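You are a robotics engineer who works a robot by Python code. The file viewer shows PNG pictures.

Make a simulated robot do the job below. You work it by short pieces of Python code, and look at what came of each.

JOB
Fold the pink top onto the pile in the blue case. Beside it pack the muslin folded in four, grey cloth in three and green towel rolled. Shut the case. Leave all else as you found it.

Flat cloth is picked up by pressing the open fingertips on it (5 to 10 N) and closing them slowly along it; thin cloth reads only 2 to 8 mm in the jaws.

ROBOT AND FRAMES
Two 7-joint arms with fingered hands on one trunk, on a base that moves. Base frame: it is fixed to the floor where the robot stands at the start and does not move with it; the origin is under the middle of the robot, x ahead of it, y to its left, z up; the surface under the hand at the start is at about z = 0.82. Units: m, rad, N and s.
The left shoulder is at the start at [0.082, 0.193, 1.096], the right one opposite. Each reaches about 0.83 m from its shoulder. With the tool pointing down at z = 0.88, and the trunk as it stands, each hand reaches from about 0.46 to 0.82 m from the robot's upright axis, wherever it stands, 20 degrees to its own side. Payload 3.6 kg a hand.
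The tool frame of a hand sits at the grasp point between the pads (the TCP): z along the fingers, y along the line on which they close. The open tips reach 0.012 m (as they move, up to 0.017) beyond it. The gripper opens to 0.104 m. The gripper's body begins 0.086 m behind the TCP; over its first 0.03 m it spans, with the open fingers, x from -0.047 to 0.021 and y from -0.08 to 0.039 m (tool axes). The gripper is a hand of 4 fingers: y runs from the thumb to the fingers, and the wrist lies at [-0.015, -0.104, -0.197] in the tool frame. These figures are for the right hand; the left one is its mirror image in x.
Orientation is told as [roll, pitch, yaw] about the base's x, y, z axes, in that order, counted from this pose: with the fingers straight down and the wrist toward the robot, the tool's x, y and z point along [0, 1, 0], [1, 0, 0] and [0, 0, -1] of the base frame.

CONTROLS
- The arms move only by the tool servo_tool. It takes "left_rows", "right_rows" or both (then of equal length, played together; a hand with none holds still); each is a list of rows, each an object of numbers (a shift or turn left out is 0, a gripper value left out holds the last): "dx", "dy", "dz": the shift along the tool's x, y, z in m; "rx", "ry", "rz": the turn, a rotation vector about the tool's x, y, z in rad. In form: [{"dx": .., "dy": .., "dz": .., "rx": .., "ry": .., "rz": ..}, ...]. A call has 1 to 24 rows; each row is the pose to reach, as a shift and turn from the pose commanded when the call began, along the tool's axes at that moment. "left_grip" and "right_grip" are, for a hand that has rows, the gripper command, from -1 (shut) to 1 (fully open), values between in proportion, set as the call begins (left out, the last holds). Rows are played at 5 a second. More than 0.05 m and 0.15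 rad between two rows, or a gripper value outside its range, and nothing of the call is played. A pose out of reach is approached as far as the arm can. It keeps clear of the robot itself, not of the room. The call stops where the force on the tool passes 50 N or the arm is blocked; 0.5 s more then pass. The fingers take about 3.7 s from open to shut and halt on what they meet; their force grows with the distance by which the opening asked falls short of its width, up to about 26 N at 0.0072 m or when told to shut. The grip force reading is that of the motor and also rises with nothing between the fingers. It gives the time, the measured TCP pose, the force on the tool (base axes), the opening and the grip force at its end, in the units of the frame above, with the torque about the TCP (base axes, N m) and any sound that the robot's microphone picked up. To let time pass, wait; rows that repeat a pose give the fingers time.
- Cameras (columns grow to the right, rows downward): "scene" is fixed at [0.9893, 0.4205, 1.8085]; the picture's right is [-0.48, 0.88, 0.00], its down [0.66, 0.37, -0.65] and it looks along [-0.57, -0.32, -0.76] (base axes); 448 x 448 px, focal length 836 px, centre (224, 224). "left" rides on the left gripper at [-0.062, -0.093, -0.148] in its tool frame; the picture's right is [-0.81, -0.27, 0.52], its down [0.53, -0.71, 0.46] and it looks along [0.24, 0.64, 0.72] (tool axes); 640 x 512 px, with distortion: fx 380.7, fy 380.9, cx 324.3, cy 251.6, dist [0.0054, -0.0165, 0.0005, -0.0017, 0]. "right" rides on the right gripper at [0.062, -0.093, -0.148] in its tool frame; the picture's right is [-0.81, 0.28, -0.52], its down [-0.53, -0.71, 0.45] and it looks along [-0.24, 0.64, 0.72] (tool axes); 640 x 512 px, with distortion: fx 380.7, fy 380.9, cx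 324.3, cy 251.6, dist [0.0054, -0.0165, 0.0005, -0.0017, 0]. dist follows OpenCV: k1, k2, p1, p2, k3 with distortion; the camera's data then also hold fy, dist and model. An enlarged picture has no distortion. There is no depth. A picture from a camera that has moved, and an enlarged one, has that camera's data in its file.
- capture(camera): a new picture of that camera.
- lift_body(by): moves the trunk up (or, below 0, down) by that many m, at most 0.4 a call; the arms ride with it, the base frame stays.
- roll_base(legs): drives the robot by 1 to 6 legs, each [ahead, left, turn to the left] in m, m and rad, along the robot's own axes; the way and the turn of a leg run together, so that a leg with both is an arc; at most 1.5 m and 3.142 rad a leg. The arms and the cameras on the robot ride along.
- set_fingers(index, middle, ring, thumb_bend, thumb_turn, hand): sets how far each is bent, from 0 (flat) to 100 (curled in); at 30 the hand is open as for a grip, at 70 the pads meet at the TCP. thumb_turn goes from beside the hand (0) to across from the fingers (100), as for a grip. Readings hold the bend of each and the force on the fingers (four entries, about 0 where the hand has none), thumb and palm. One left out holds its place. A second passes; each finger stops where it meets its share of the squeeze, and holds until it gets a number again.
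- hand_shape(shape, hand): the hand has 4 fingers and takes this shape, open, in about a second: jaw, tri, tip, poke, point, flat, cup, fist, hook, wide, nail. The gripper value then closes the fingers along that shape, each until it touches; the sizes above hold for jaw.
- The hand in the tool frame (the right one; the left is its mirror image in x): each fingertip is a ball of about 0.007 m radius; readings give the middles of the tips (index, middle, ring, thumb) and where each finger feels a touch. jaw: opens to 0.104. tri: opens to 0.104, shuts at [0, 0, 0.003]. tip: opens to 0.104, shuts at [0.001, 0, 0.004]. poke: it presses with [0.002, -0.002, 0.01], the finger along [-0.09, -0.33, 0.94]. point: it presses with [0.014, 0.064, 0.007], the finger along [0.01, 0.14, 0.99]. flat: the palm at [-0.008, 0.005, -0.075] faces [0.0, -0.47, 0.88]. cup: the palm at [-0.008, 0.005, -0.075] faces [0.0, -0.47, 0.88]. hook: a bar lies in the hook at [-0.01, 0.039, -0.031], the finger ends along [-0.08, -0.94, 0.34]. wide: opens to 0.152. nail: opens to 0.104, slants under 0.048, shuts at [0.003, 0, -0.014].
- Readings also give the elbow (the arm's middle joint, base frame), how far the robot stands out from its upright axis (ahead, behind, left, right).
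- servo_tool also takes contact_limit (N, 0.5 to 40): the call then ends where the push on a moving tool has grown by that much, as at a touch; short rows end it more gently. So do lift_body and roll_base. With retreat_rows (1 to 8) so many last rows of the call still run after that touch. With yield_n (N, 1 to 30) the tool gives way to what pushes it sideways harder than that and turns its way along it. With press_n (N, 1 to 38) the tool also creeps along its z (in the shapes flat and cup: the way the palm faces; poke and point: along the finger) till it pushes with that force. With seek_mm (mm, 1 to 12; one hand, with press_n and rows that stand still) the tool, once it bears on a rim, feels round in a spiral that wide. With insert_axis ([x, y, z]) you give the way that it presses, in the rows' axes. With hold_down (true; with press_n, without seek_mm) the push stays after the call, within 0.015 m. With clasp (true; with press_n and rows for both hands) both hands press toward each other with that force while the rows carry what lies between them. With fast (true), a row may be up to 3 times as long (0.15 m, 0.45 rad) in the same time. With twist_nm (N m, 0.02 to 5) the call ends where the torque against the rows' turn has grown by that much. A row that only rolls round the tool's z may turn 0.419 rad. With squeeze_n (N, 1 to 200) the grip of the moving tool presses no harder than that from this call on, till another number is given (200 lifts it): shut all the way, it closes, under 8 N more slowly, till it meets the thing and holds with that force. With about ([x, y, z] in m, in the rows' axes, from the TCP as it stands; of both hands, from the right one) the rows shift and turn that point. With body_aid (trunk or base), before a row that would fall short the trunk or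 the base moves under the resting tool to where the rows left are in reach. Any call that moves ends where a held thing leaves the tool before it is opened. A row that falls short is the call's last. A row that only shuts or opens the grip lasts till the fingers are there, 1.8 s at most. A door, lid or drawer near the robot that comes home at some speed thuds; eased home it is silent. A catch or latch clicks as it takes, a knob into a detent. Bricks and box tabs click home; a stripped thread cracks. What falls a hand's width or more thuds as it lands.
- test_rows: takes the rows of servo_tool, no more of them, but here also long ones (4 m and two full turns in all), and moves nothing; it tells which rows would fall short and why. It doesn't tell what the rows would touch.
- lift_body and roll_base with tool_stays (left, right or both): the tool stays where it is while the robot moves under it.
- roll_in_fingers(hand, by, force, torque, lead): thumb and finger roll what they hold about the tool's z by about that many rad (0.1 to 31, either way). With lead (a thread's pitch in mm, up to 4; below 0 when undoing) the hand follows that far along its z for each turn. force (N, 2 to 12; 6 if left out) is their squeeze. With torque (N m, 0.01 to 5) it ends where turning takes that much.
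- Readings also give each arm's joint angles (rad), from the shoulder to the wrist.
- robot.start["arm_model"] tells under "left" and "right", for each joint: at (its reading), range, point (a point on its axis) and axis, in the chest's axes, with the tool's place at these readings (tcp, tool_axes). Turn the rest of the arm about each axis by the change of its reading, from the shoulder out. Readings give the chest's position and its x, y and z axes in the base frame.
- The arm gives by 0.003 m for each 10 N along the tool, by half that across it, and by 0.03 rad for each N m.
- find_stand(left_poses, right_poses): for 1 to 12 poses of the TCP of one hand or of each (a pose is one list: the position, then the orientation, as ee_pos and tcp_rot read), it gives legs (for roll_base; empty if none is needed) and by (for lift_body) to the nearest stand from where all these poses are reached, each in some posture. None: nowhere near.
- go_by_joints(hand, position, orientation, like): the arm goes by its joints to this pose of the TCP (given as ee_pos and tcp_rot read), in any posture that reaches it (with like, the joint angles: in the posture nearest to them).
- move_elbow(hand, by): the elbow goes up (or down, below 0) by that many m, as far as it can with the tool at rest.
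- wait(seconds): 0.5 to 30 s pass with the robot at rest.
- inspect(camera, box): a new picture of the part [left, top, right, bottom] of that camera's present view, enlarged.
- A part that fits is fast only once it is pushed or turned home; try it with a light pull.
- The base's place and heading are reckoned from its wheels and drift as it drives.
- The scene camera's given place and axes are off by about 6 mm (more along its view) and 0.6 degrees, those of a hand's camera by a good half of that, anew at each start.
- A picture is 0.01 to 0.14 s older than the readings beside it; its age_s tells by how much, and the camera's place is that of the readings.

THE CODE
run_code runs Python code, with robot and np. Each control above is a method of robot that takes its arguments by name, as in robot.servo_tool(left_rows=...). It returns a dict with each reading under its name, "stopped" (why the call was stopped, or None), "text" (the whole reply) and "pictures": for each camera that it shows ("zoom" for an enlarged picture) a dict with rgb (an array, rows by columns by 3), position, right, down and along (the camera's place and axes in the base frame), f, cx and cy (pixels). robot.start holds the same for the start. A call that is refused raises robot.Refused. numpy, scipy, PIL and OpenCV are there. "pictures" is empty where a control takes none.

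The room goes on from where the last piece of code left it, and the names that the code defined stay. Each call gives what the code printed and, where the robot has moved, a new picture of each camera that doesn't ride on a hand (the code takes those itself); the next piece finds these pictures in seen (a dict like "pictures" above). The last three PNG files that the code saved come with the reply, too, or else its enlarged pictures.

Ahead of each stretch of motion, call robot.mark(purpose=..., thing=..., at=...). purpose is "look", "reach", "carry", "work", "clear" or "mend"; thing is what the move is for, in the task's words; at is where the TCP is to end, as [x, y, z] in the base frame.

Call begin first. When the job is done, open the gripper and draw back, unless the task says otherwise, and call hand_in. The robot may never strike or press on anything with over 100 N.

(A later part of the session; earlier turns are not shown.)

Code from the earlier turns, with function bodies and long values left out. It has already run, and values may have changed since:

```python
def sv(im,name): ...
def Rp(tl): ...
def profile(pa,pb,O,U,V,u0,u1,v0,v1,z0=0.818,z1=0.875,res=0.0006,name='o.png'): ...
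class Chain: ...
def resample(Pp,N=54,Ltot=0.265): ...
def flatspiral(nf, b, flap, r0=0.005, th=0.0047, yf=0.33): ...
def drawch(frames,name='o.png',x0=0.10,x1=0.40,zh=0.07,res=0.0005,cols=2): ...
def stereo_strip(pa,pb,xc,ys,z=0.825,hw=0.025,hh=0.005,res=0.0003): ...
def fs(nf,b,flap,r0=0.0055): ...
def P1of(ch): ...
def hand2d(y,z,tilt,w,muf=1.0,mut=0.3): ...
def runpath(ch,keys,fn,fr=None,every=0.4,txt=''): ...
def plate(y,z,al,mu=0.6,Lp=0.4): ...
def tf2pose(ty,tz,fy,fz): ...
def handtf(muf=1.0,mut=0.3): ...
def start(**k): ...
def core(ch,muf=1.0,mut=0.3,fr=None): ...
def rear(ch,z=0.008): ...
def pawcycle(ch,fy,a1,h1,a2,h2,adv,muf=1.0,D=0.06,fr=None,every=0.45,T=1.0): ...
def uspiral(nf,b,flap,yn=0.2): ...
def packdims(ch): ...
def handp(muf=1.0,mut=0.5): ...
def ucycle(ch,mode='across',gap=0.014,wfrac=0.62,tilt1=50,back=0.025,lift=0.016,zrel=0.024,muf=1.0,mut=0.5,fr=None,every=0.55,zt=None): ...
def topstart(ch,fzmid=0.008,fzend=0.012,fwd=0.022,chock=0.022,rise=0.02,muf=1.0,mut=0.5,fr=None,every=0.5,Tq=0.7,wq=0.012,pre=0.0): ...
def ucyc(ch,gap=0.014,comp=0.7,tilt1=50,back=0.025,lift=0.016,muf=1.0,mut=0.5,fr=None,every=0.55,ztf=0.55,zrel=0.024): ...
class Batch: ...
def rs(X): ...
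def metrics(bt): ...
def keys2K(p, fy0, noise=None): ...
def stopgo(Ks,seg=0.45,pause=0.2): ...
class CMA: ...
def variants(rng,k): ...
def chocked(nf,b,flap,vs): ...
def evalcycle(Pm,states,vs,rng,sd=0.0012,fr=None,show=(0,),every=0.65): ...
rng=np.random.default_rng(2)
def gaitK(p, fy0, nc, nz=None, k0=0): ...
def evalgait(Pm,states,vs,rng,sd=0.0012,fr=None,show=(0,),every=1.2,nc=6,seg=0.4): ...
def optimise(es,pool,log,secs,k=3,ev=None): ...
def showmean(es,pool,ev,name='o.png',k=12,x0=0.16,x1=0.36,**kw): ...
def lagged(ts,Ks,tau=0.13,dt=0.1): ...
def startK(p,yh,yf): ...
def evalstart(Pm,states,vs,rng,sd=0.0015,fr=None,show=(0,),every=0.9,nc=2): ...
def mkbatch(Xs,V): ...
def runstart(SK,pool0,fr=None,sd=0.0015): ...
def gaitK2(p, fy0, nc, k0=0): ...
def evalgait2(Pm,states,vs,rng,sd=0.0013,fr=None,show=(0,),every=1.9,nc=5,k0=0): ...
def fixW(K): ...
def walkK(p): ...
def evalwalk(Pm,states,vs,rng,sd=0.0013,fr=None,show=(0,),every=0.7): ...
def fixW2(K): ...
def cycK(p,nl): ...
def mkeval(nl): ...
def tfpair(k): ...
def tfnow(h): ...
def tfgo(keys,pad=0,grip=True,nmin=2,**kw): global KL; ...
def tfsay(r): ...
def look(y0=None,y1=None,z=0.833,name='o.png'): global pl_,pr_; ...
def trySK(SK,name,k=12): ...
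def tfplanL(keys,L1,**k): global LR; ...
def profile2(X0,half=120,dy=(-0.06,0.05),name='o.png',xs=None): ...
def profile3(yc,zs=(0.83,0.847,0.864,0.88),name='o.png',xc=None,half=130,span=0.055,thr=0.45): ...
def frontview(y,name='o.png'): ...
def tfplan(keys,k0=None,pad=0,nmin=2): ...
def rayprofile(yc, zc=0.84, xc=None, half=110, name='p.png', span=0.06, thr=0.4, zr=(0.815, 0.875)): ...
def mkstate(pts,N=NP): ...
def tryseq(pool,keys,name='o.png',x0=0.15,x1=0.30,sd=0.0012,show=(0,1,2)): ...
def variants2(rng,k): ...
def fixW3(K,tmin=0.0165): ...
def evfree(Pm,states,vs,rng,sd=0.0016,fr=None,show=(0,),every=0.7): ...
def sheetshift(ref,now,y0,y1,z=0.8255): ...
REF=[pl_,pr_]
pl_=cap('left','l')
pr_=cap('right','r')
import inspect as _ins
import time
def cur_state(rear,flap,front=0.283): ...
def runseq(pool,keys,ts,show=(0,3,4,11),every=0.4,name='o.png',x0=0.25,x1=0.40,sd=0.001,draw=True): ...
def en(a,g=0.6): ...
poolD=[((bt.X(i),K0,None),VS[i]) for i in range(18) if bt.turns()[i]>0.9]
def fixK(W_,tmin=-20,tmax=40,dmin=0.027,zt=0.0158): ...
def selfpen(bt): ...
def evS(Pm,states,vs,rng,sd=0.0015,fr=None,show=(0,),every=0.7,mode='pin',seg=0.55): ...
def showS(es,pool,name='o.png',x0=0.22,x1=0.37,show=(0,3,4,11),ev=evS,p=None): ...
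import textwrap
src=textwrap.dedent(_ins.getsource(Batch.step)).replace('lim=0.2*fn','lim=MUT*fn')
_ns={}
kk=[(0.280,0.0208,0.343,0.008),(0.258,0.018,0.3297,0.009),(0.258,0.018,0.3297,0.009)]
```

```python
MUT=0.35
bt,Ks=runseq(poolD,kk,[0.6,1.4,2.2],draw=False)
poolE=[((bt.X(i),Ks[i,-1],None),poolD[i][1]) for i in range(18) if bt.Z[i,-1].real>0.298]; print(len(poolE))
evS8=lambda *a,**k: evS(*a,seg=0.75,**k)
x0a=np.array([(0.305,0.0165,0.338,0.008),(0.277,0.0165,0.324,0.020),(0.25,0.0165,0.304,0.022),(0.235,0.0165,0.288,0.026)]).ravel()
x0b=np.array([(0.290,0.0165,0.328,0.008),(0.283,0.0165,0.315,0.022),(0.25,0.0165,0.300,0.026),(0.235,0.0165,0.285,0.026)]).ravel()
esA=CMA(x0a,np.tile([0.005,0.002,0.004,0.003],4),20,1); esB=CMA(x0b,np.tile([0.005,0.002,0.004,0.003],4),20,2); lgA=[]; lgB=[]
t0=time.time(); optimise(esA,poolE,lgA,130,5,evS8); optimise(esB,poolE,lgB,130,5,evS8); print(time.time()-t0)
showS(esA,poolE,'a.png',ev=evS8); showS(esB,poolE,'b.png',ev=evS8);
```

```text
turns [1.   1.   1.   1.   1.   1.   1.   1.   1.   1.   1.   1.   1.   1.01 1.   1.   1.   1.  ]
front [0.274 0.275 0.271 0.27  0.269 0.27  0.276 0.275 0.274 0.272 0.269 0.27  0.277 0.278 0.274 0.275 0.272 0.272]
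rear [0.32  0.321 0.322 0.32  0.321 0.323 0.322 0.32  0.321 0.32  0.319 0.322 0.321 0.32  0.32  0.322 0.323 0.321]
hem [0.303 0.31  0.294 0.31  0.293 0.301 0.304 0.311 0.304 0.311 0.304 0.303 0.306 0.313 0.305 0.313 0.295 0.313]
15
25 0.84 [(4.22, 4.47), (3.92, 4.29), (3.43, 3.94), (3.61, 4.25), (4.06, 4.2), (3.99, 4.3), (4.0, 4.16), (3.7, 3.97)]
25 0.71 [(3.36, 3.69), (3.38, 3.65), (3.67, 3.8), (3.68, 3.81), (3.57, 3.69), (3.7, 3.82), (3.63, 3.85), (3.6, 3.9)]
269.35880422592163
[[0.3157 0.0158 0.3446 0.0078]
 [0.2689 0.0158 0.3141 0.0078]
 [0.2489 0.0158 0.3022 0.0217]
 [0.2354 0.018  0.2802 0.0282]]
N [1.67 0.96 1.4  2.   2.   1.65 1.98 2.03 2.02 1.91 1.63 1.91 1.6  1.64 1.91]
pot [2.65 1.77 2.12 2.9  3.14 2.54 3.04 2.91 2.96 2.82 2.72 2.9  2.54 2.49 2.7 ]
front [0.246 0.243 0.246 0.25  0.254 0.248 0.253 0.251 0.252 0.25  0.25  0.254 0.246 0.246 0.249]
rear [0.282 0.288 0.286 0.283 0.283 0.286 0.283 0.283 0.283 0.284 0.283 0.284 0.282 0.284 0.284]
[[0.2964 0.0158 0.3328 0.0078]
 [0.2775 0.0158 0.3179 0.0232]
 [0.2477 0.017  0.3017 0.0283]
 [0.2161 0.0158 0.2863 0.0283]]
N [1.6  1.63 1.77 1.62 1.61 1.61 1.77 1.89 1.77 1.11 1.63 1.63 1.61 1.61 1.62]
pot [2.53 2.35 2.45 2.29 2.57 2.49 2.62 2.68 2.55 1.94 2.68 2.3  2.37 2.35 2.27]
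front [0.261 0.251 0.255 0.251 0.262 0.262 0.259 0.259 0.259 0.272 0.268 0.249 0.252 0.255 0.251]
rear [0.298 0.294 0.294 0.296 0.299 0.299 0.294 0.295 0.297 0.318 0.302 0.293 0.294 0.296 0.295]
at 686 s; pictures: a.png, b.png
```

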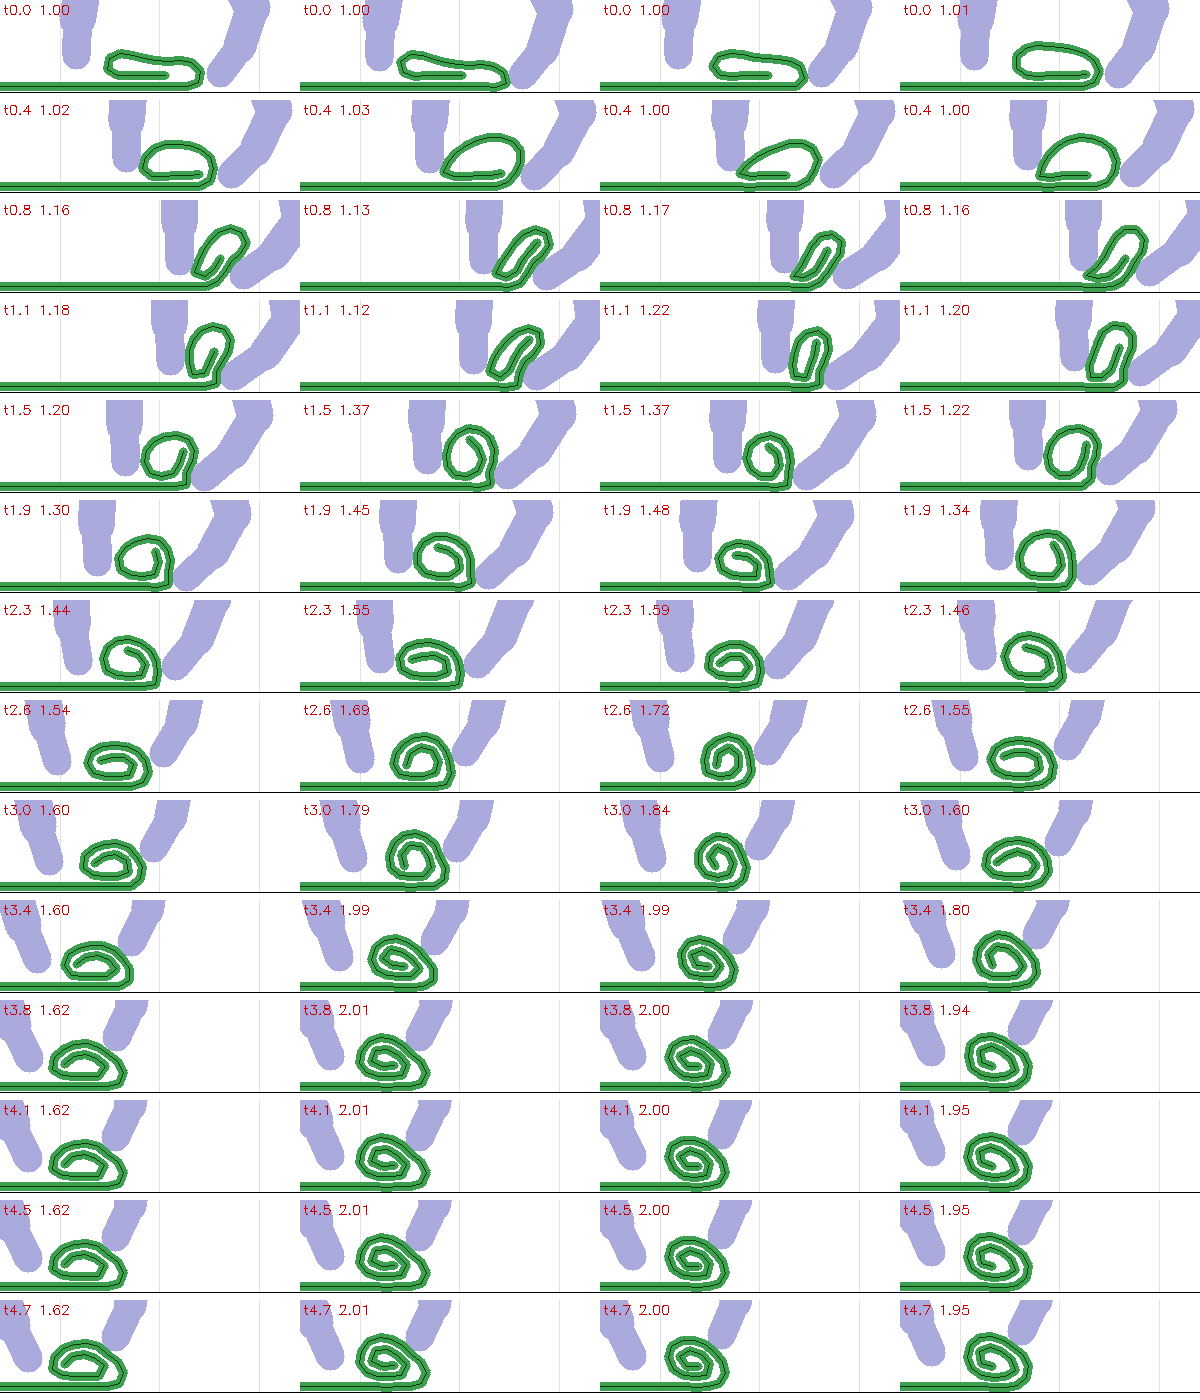

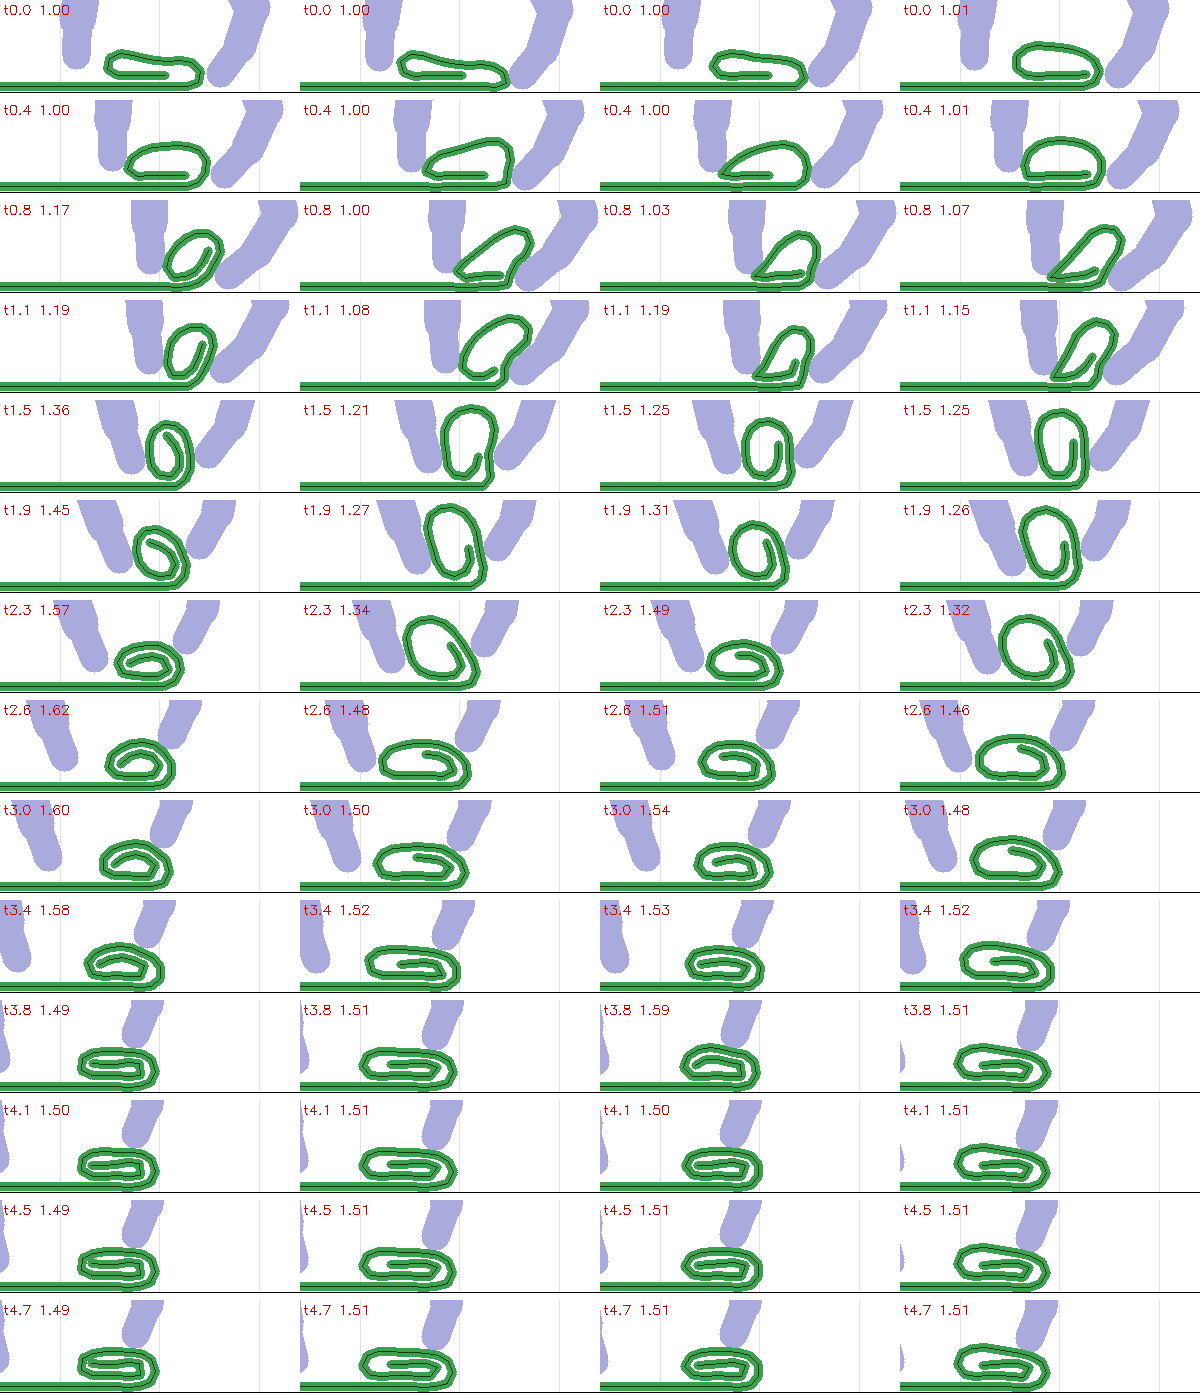

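```python
REF2=[pl_,pr_]
r=tfgo([(0.288,0.0168,0.334,0.008)],pad=0)
look(z=0.84,name='a.png')
sv(np.hstack([pl_['rgb'],pr_['rgb']]),'raw.png')
pts=rayprofile(0.31,0.845)
print(sheetshift(REF2,[pl_,pr_],0.22,0.26))
```

```text
t=687.8 stop=None
  left [0.2979 0.0143 0.3272 0.0082] tilt -9 F [0.7, 0.0, 0.8] w 0.0167 gf 0.5
  right [0.2978 0.0144 0.3259 0.0097] tilt -9 F [-0.3, 0.9, 2.4] w 0.0158 gf 1.0
[(0.69, np.float64(0.0012), np.float64(0.0044)), (0.89, np.float64(-0.0004), np.float64(0.0044))]
at 688 s; pictures: scene, a.png, raw.png, p.png
```

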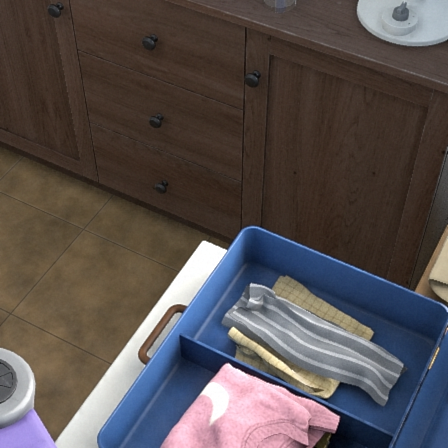

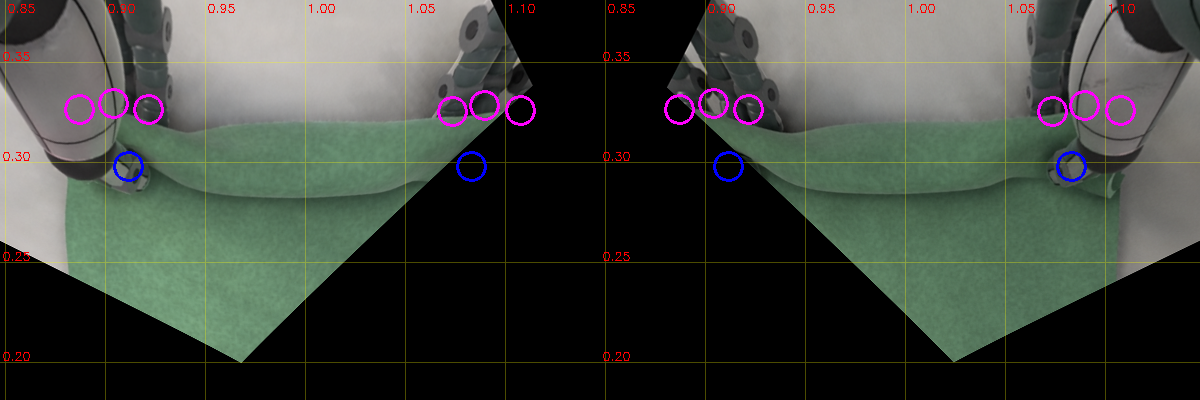

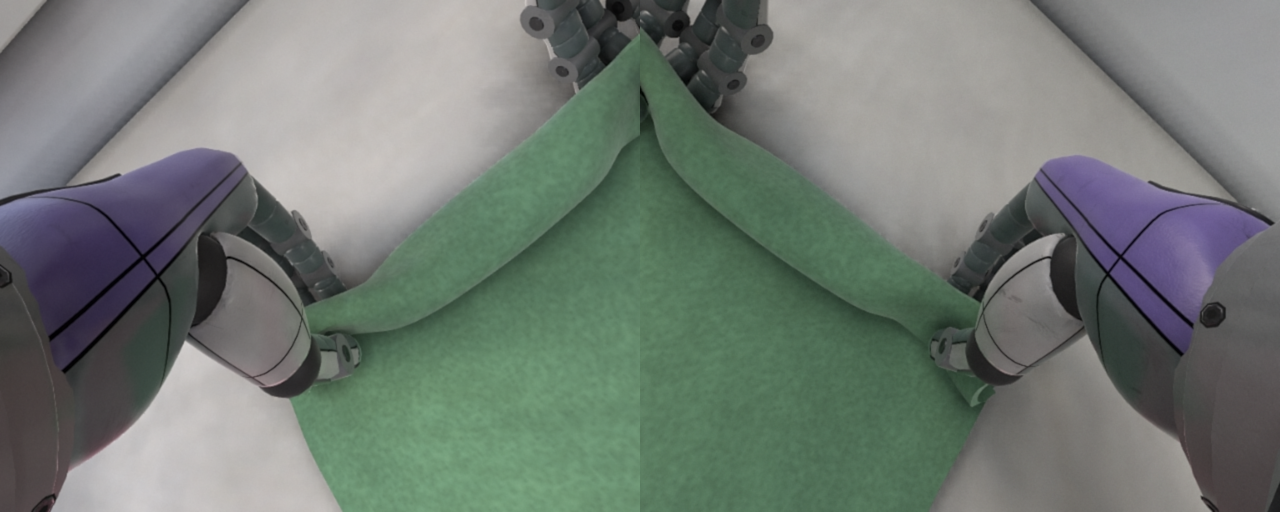

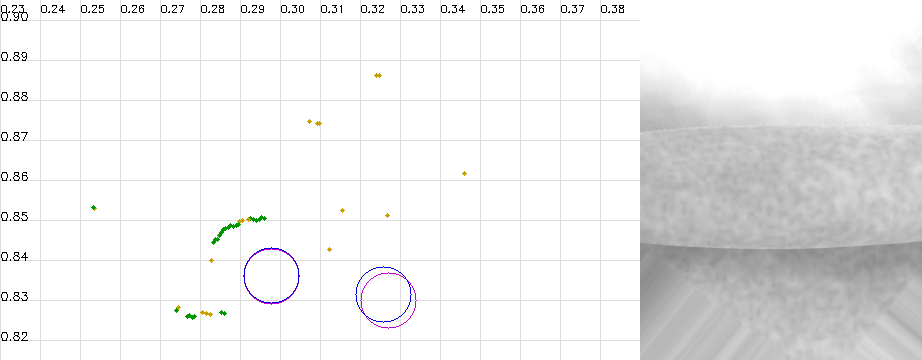

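```python
kk=[(0.288,0.0168,0.334,0.008),(0.2978,0.0148,0.3266,0.009),(0.2978,0.0148,0.3266,0.009)]
bt,Ks=runseq(poolE,kk,[1.0,1.4,2.0],x0=0.24,x1=0.39,every=1.0,name='m.png',sd=0.0005)
poolF=[((bt.X(i),Ks[i,-1],None),poolE[i][1]) for i in range(bt.n) if bt.turns()[i]>0.9]; print(len(poolF))
def evP(Pm,*a,**k):
    Q=[]
    for p in Pm:
        W_=np.reshape(p,(-1,4)).copy(); q=W_[0]; c=(q[0]+q[2])/2+1j*(q[1]+q[3])/2; D=(q[2]-q[0])+1j*(q[3]-q[1]); D=D/abs(D)*0.0147
        W_[0]=[(c-D).real,(c-D).imag,(c+D).real,(c+D).imag]; Q.append(W_.ravel())
    return evS(Q,*a,seg=0.75,**k)
x0a=np.array([(0.278,0.0165,0.303,0.031),(0.255,0.0165,0.297,0.028),(0.235,0.0165,0.282,0.028)]).ravel()
x0b=np.array([(0.275,0.0165,0.316,0.012),(0.25,0.0165,0.302,0.022),(0.235,0.0165,0.282,0.028)]).ravel()
esA=CMA(x0a,np.tile([0.005,0.002,0.004,0.003],3),20,1); esB=CMA(x0b,np.tile([0.005,0.002,0.004,0.003],3),20,2); lgA=[]; lgB=[]
t0=time.time(); optimise(esA,poolF,lgA,100,5,evP); optimise(esB,poolF,lgB,100,5,evS8); print(time.time()-t0)
showS(esA,poolF,'a.png',ev=evP); showS(esB,poolF,'b.png',ev=evS8);
```

```text
turns [1.2  0.79 0.71 1.19 1.22 1.09 1.21 1.08 1.16 1.2  1.19 0.92 1.08 1.18 1.21]
front [0.303 0.307 0.298 0.302 0.301 0.305 0.301 0.302 0.302 0.304 0.303 0.297 0.303 0.303 0.293]
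rear [0.326 0.336 0.325 0.331 0.326 0.329 0.328 0.328 0.329 0.331 0.326 0.325 0.333 0.331 0.325]
hem [0.316 0.309 0.315 0.316 0.315 0.324 0.315 0.322 0.32  0.314 0.317 0.316 0.313 0.316 0.315]
13
26 1.1 [(3.47, 3.84), (3.83, 4.0), (3.83, 3.89), (3.9, 3.98), (3.26, 3.71), (3.42, 3.92), (3.5, 3.86), (3.85, 3.97)]
27 0.63 [(3.85, 4.13), (4.0, 4.2), (4.09, 4.18), (3.76, 3.96), (4.32, 4.39), (4.15, 4.31), (4.16, 4.32), (4.32, 4.36)]
205.24982976913452
[[0.2981 0.0158 0.3372 0.0078]
 [0.2378 0.0169 0.3204 0.0124]
 [0.2246 0.0158 0.2933 0.0306]]
N [1.73 1.9  1.85 1.63 1.83 1.98 1.96 1.8  1.61 1.53 0.94 1.62 1.64]
pot [2.71 2.75 2.9  2.53 2.75 2.81 2.82 2.68 2.68 2.34 1.83 2.4  2.32]
front [0.265 0.263 0.267 0.264 0.263 0.262 0.26  0.26  0.269 0.257 0.276 0.258 0.253]
rear [0.297 0.295 0.296 0.3   0.295 0.294 0.292 0.293 0.303 0.296 0.325 0.298 0.294]
[[0.2832 0.0158 0.3258 0.0078]
 [0.2356 0.0162 0.2932 0.0169]
 [0.2655 0.0158 0.2877 0.0312]]
N [1.87 1.84 1.88 1.87 1.86 1.86 1.86 1.44 1.85 1.42 1.4  1.86 1.87]
pot [3.   2.84 3.02 2.89 2.88 2.8  2.79 2.44 3.01 2.34 2.33 2.86 2.74]
front [0.267 0.268 0.267 0.268 0.265 0.267 0.267 0.263 0.267 0.264 0.263 0.268 0.265]
rear [0.289 0.29  0.29  0.291 0.29  0.29  0.29  0.288 0.289 0.291 0.288 0.29  0.289]
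at 688 s; pictures: m.png, a.png, b.png
```

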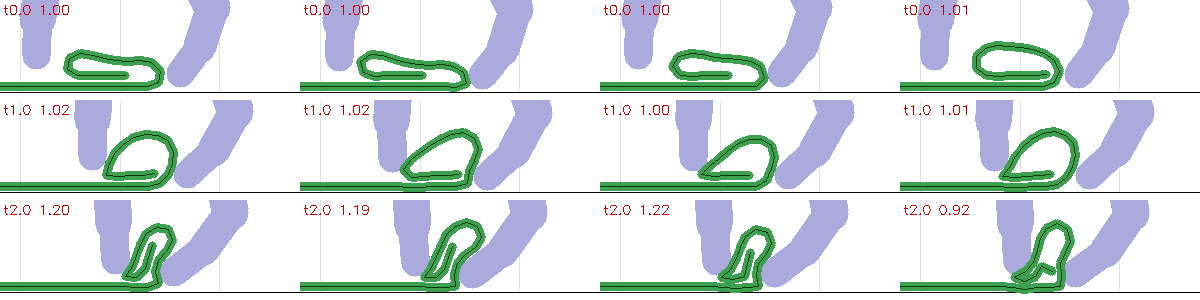

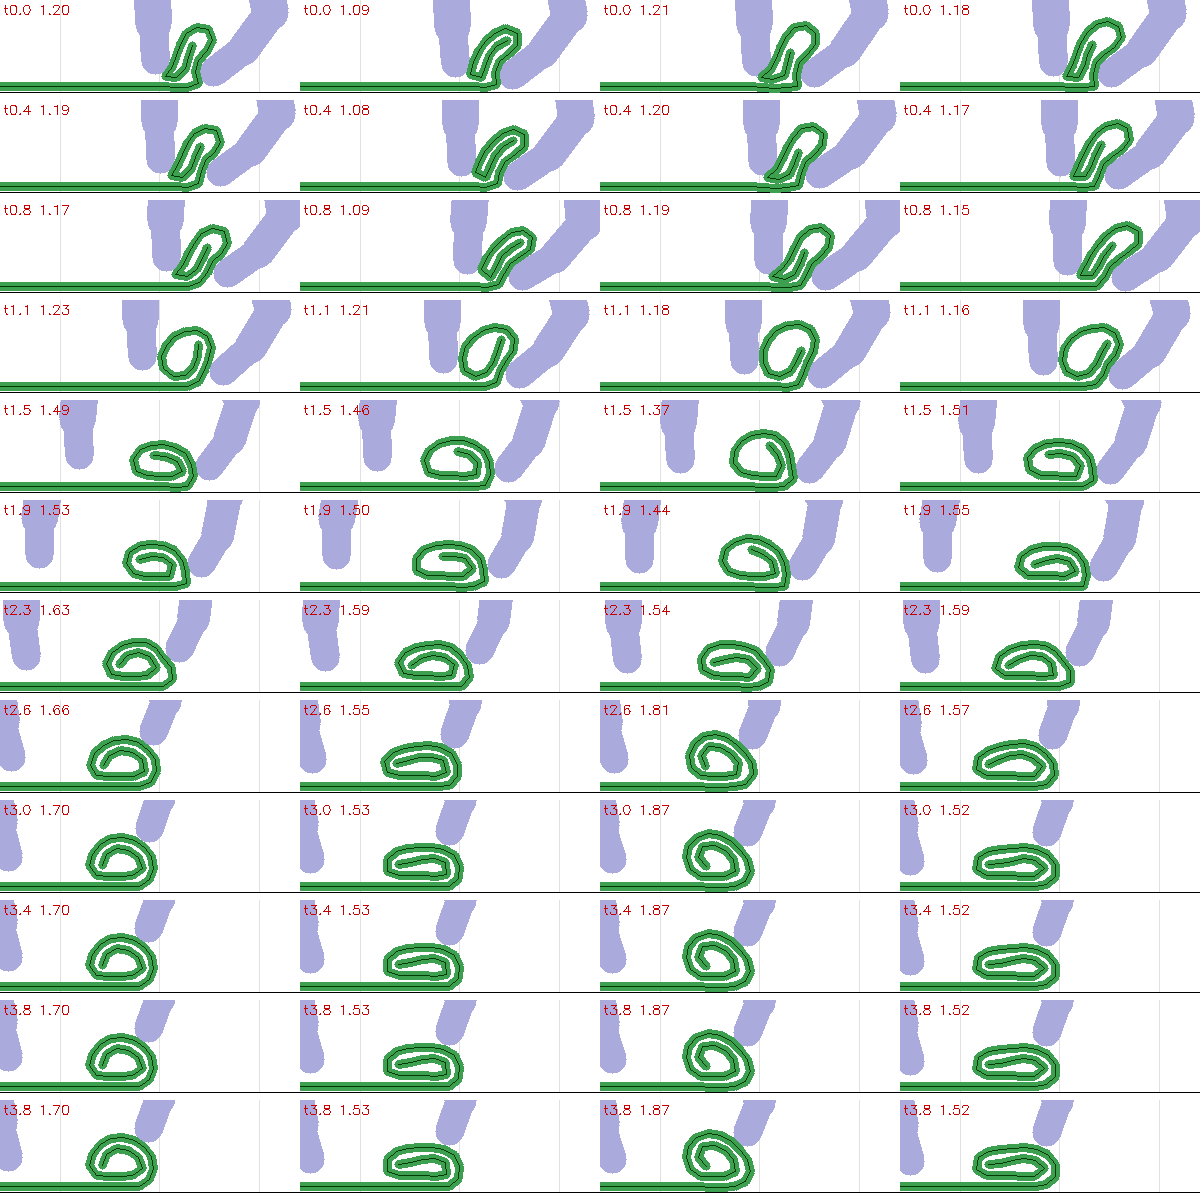

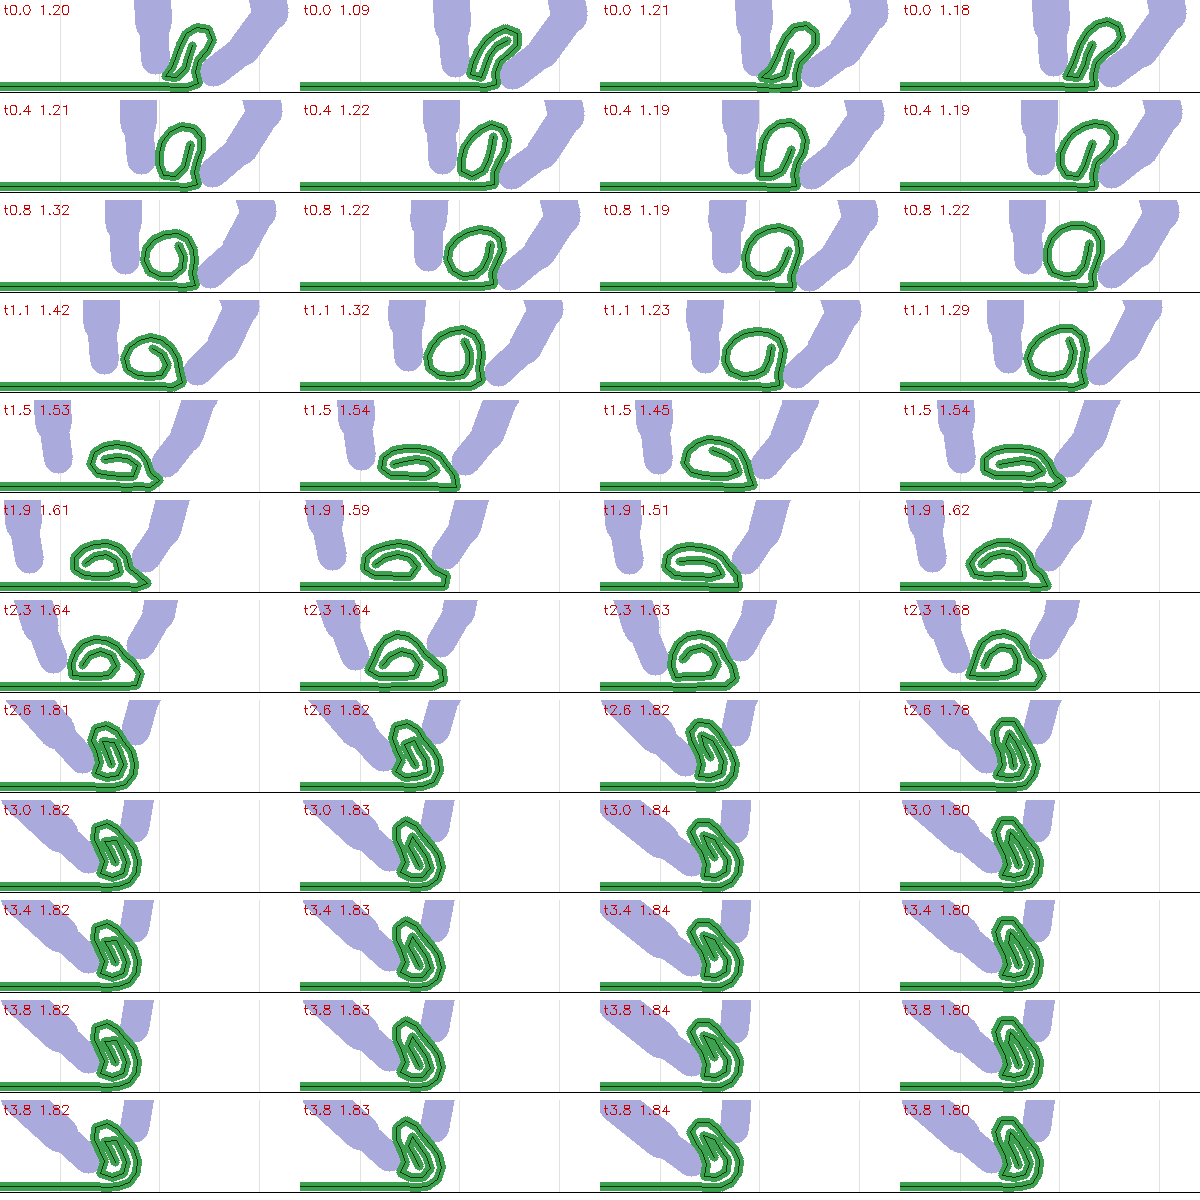

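```python
kk=[(0.288,0.0168,0.331,0.008),(0.288,0.0168,0.329,0.008)]
bt,Ks=runseq(poolE,kk,[1.0,1.6],draw=False,sd=0.0005)
poolG=[((bt.X(i),Ks[i,-1],None),poolE[i][1]) for i in range(bt.n) if bt.turns()[i]>0.9][:8]
PP=poolF+poolG
C={'1':[(0.275,0.0165,0.322,0.009),(0.245,0.017,0.305,0.020),(0.235,0.017,0.293,0.028)],
   '2':[(0.286,0.016,0.314,0.024),(0.25,0.017,0.303,0.024),(0.235,0.017,0.292,0.028)],
   '3':[(0.275,0.0165,0.320,0.016),(0.245,0.017,0.305,0.022),(0.235,0.017,0.293,0.026)],
   '4':[(0.287,0.016,0.316,0.016),(0.25,0.017,0.303,0.019),(0.235,0.017,0.292,0.025)],
   '5':[(0.275,0.0165,0.322,0.009),(0.245,0.017,0.305,0.012),(0.235,0.017,0.293,0.022)]}
for k,v in C.items():
    sc,Mx,bt,Ks=evS([np.ravel(v)],[q[0] for q in PP],[q[1] for q in PP],rng,seg=0.9)
    print(k,'N',np.round(Mx[:,0],2),'\n  pot',np.round(Mx[:,1],2),'mean',Mx[:,:4].mean(0).round(3))
```

```text
turns [1.03 1.03 0.81 0.98 1.   1.24 1.   1.05 1.14 0.99 1.02 1.03 1.01 0.74 0.79]
front [0.293 0.297 0.288 0.293 0.291 0.295 0.292 0.293 0.292 0.295 0.292 0.292 0.294 0.293 0.289]
rear [0.325 0.328 0.324 0.328 0.323 0.324 0.325 0.332 0.327 0.325 0.324 0.326 0.327 0.322 0.324]
hem [0.315 0.315 0.316 0.316 0.315 0.318 0.315 0.316 0.318 0.315 0.316 0.315 0.314 0.314 0.316]
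1 N [1.65 1.68 1.83 1.63 1.73 1.96 1.88 1.65 1.62 1.56 1.43 1.63 1.64 1.51 1.54 1.43 1.44 1.62 1.47 1.56 1.66] 
  pot [2.62 2.5  2.85 2.54 2.64 2.83 2.74 2.51 2.6  2.42 2.18 2.41 2.34 2.34 2.29 2.18 2.35 2.43 2.28 2.25 2.41] mean [1.625 2.462 0.255 0.293]
2 N [1.67 1.62 1.62 1.62 1.6  1.75 1.65 1.59 1.62 1.56 1.55 1.62 1.68 1.67 1.64 1.63 1.63 1.62 1.61 1.62 1.65] 
  pot [2.54 2.29 2.53 2.42 2.33 2.54 2.32 2.33 2.56 2.25 2.31 2.44 2.33 2.56 2.38 2.33 2.51 2.43 2.4  2.27 2.4 ] mean [1.629 2.403 0.256 0.297]
3 N [1.65 1.69 1.84 1.61 1.72 1.97 1.84 1.7  1.61 1.65 1.57 1.61 1.67 1.62 1.63 1.62 1.62 1.62 1.64 1.63 1.64] 
  pot [2.52 2.44 2.81 2.42 2.62 2.8  2.64 2.52 2.53 2.46 2.35 2.35 2.33 2.45 2.37 2.36 2.5  2.42 2.42 2.3  2.37] mean [1.674 2.475 0.257 0.296]
4 N [1.64 1.64 1.63 1.64 1.64 1.7  1.67 1.64 1.64 1.58 1.58 1.61 1.69 1.68 1.6  1.63 1.63 1.66 1.64 1.64 1.66] 
  pot [2.49 2.26 2.45 2.41 2.39 2.42 2.35 2.4  2.44 2.28 2.35 2.33 2.29 2.46 2.36 2.3  2.52 2.38 2.42 2.29 2.38] mean [1.64  2.379 0.253 0.296]
5 N [1.67 1.73 1.72 1.64 1.58 1.84 1.75 1.59 1.65 1.34 1.24 1.64 1.67 1.11 1.36 1.29 1.1  1.66 1.3  1.5  1.63] 
  pot [2.74 2.58 2.77 2.53 2.54 2.76 2.66 2.51 2.68 2.25 2.03 2.49 2.37 1.89 2.19 2.09 1.95 2.54 2.13 2.21 2.4 ] mean [1.524 2.396 0.251 0.289]
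at 688 s; pictures: none, as the robot has not moved
```

```python
KL=np.array([0.2975,0.0150,0.3262,0.009]); REF2=[pl_,pr_]
r=tfgo([(0.279,0.0168,0.319,0.0165),(0.248,0.0175,0.305,0.022)],pad=1)
look(z=0.84,name='a.png')
sv(np.hstack([pl_['rgb'],pr_['rgb']]),'raw.png')
pts=rayprofile(0.285,0.845)
print(sheetshift(REF2,[pl_,pr_],0.215,0.25))
```

```text
t=689.8 stop=None
  left [0.2484 0.0173 0.3037 0.0219] tilt 5 F [-0.1, 0.0, 0.1] w 0.0429 gf 0.0
  right [0.2469 0.0179 0.3034 0.0213] tilt 5 F [0.1, 0.8, 0.8] w 0.0427 gf 0.1
[(0.82, np.float64(0.0), np.float64(-0.0072)), (0.83, np.float64(0.0004), np.float64(-0.0084))]
at 690 s; pictures: scene, a.png, raw.png, p.png
```

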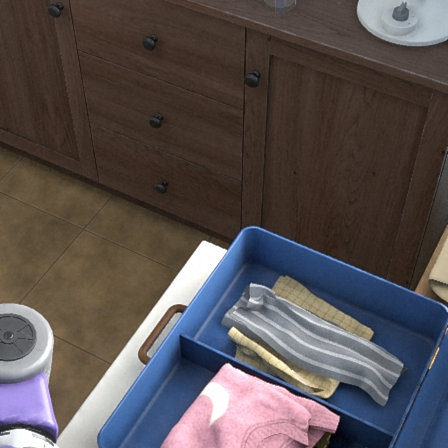

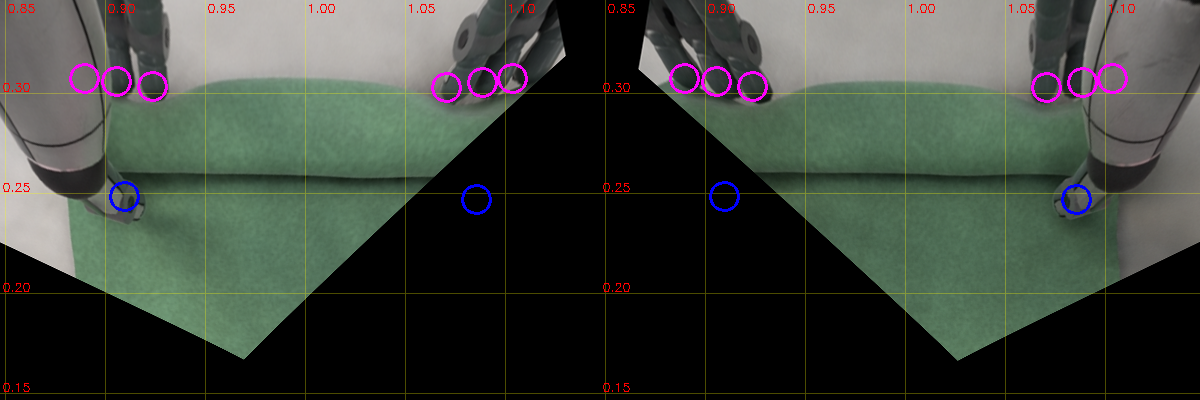

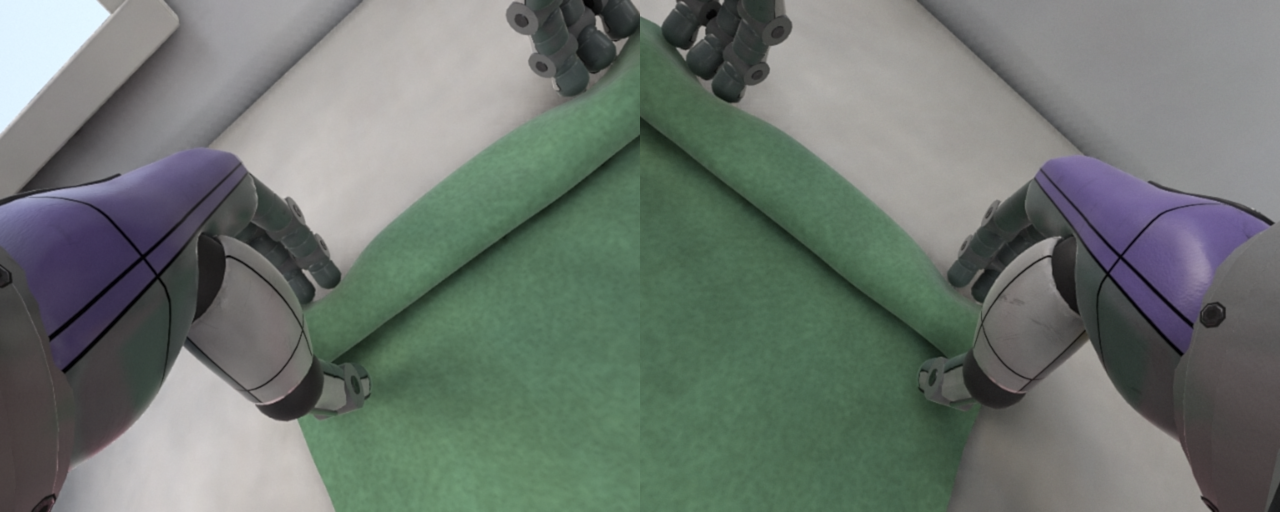

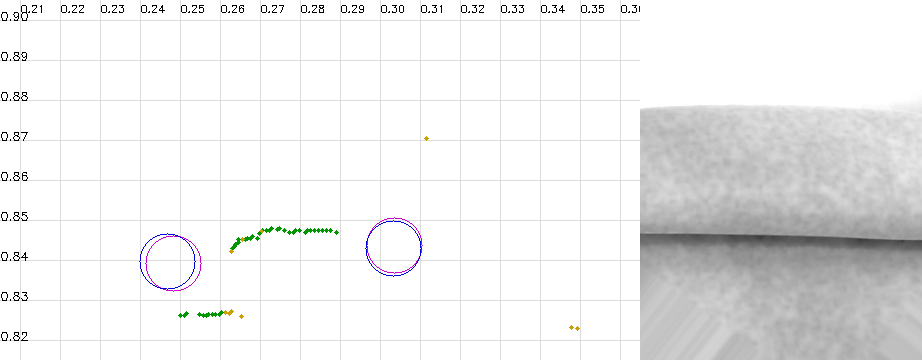

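```python
kk=[(0.279,0.0168,0.319,0.0165),(0.248,0.0175,0.3037,0.0217),(0.248,0.0175,0.3037,0.0217)]
bt,Ks=runseq(PP,kk,[0.8,1.6,2.6],x0=0.22,x1=0.37,every=2.6,name='m.png',sd=0.0005,show=(0,3,14,16))
Mx=metrics(bt); print(np.round(Mx[:,4],3))
poolH=[((bt.X(i),Ks[i,-1],None),PP[i][1]) for i in range(bt.n) if bt.turns()[i]>1.3 and Mx[i,3]-Mx[i,2]>0.034]; print(len(poolH))
def plate(pool,ts,YH,show=(0,1,2,3),every=0.6,name='o.png',x0=0.10,x1=0.34,slope=0.0):
    bt=mkbatch([p[0][0] for p in pool],[p[1] for p in pool]); YH=np.array(YH); fr=[]; n=int(ts[-1]/bt.dt/16); nxt=0; t00=bt.Z[:,0].real.copy()
    def at(t):
        y=np.interp(t,ts,YH[:,0]); h=np.interp(t,ts,YH[:,1]); P_=[y+1j*(h+0.007),y-0.02+1j*(h+0.008+0.02*slope),y-0.05+1j*(h+0.009+0.05*slope),y-0.16+1j*(h+0.009+0.16*slope),0.5+0.3j,0.51+0.3j,0.52+0.3j]
        return np.tile(np.array(P_),(bt.n,1))
    for i in range(n+1):
        t=i*16*bt.dt; C=at(t); CV=(at(t+16*bt.dt)-C)/(16*bt.dt)
        if t>=nxt or i==n:
            nxt+=every; tn=bt.turns(); xy=lambda z:np.array([z.real,z.imag])
            for b in show: fr.append((bt.X(b),[(xy(C[b,a]),xy(C[b,c]),r) for a,c,r in [(0,1,.007),(1,2,.008),(2,3,.009)]],'t%.1f %.2f'%(t,tn[b])))
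        if i<n:
            for j in range(16): bt.step(C+CV*(j*bt.dt),CV)
    print('turns',np.round(bt.turns(),2),'\n tail slid',np.round(bt.Z[:,0].real-t00,3),'\n front',np.round(metrics(bt)[:,2],3))
    if name: drawch(fr,name,x0=x0,x1=x1,zh=0.05,cols=len(show),res=0.0008)
    return bt
for h0,h1 in ((0.022,0.029),(0.024,0.032),(0.026,0.035)):
    print(h0,h1); plate(poolH,[0,0.15,4],[(0.40,0.034),(0.40,h0),(0.40-0.24,h1)],name='a.png' if h0==0.024 else None)
```

```text
turns [1.59 1.53 1.54 1.58 1.53 1.72 1.6  1.54 1.54 1.47 1.43 1.57 1.53 1.53 1.48 1.49 1.49 1.57 1.48 1.5  1.53]
front [0.267 0.26  0.267 0.264 0.265 0.267 0.264 0.264 0.266 0.263 0.26  0.264 0.26  0.264 0.26  0.261 0.265 0.263 0.262 0.258 0.262]
rear [0.305 0.303 0.305 0.302 0.304 0.302 0.302 0.302 0.303 0.304 0.301 0.304 0.303 0.303 0.302 0.304 0.304 0.302 0.303 0.302 0.301]
hem [0.273 0.271 0.274 0.27  0.272 0.273 0.27  0.273 0.273 0.276 0.284 0.27  0.268 0.274 0.278 0.278 0.279 0.27  0.277 0.275 0.272]
[0.02  0.019 0.019 0.021 0.021 0.025 0.022 0.021 0.019 0.023 0.023 0.021 0.019 0.02  0.022 0.02  0.019 0.02  0.021 0.02  0.022]
21
0.022 0.029
turns [0.5 0.5 0.5 0.5 0.5 0.5 0.5 0.5 0.5 0.5 0.5 0.5 0.5 0.5 0.5 0.5 0.5 0.5 0.5 0.5 0.5] 
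 tail slid [-0. -0. -0. -0. -0. -0. -0. -0. -0. -0. -0. -0. -0. -0. -0. -0. -0. -0. -0. -0. -0.] 
 front [0.324 0.324 0.325 0.327 0.326 0.333 0.33  0.327 0.325 0.32  0.314 0.33  0.328 0.321 0.319 0.318 0.32  0.326 0.321 0.322 0.327]
0.024 0.032
turns [0.5 0.5 0.5 0.5 0.5 0.5 0.5 0.5 0.5 0.5 0.5 0.5 0.5 0.5 0.5 0.5 0.5 0.5 0.5 0.5 0.5] 
 tail slid [-0. -0. -0. -0. -0. -0. -0. -0. -0. -0. -0. -0. -0. -0. -0. -0. -0. -0. -0. -0. -0.] 
 front [0.325 0.324 0.325 0.326 0.326 0.332 0.334 0.327 0.326 0.319 0.313 0.33  0.328 0.321 0.319 0.318 0.32  0.326 0.321 0.322 0.327]
0.026 0.035
turns [0.5 0.5 0.5 0.5 0.5 0.5 0.5 0.5 0.5 0.5 0.5 0.5 0.5 0.5 0.5 0.5 0.5 0.5 0.5 0.5 0.5] 
 tail slid [-0. -0. -0. -0. -0. -0. -0. -0. -0. -0. -0. -0. -0. -0. -0. -0. -0. -0. -0. -0. -0.] 
 front [0.326 0.324 0.324 0.327 0.326 0.332 0.332 0.327 0.326 0.319 0.313 0.33  0.328 0.321 0.319 0.319 0.32  0.326 0.32  0.322 0.328]
at 690 s; pictures: m.png, a.png
```

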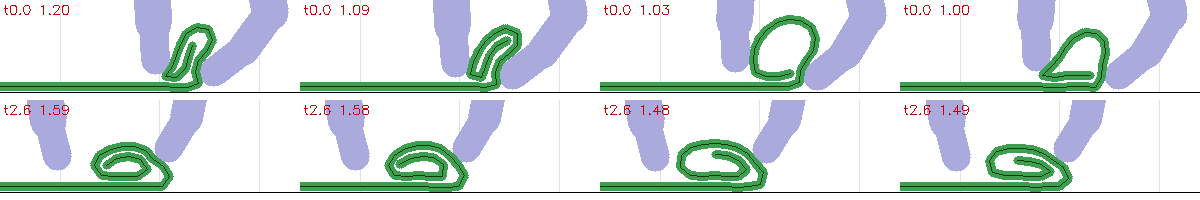

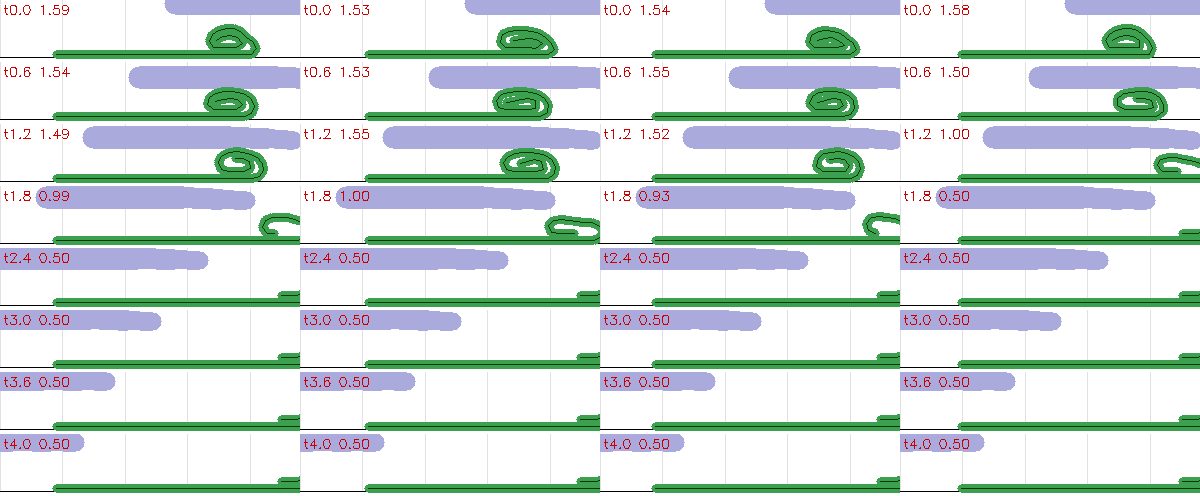

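```python
for h0,h1 in ((0.018,0.018),(0.020,0.022),(0.021,0.026)):
    print(h0,h1); plate(poolH,[0,0.15,4],[(0.40,0.034),(0.40,h0),(0.40-0.20,h1)],name='a.png' if h0==0.020 else None)
```

```text
0.018 0.018
turns [1.5  1.5  1.5  1.51 1.5  1.5  1.5  1.51 1.49 1.5  1.5  1.5  1.5  1.5  1.5  1.5  1.5  1.51 1.5  1.5  1.5 ] 
 tail slid [-0.152 -0.197 -0.197 -0.006 -0.197 -0.197 -0.195 -0.162 -0.003 -0.197 -0.193 -0.047 -0.195 -0.158 -0.103 -0.193 -0.197 -0.005 -0.197 -0.197 -0.197] 
 front [0.088 0.061 0.069 0.137 0.065 0.069 0.066 0.082 0.126 0.063 0.063 0.123 0.062 0.083 0.155 0.064 0.066 0.131 0.063 0.058 0.061]
0.02 0.022
turns [1.5  1.5  0.5  1.5  1.49 1.5  1.5  1.5  1.5  1.   1.   1.5  1.51 1.5  1.   1.5  0.5  1.5  1.55 1.52 1.51] 
 tail slid [-0.002 -0.058 -0.001 -0.001 -0.042 -0.076 -0.091 -0.003 -0.001 -0.001 -0.001 -0.002 -0.051 -0.002 -0.001 -0.047 -0.001 -0.001 -0.043 -0.073 -0.064] 
 front [0.179 0.156 0.323 0.205 0.227 0.163 0.154 0.192 0.173 0.296 0.273 0.176 0.194 0.177 0.293 0.164 0.317 0.199 0.202 0.158 0.179]
0.021 0.026
turns [0.5  0.99 0.5  0.5  0.5  0.5  0.5  0.51 0.72 0.64 1.   0.5  0.97 0.5  0.89 1.55 0.5  0.5  0.52 1.34 0.5 ] 
 tail slid [-0.    -0.    -0.    -0.    -0.    -0.    -0.001 -0.    -0.    -0.    -0.    -0.    -0.    -0.    -0.    -0.    -0.    -0.    -0.    -0.    -0.   ] 
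 front [0.322 0.309 0.324 0.325 0.326 0.331 0.329 0.321 0.311 0.313 0.292 0.329 0.314 0.321 0.308 0.255 0.32  0.325 0.316 0.269 0.326]
at 690 s; pictures: a.png
```

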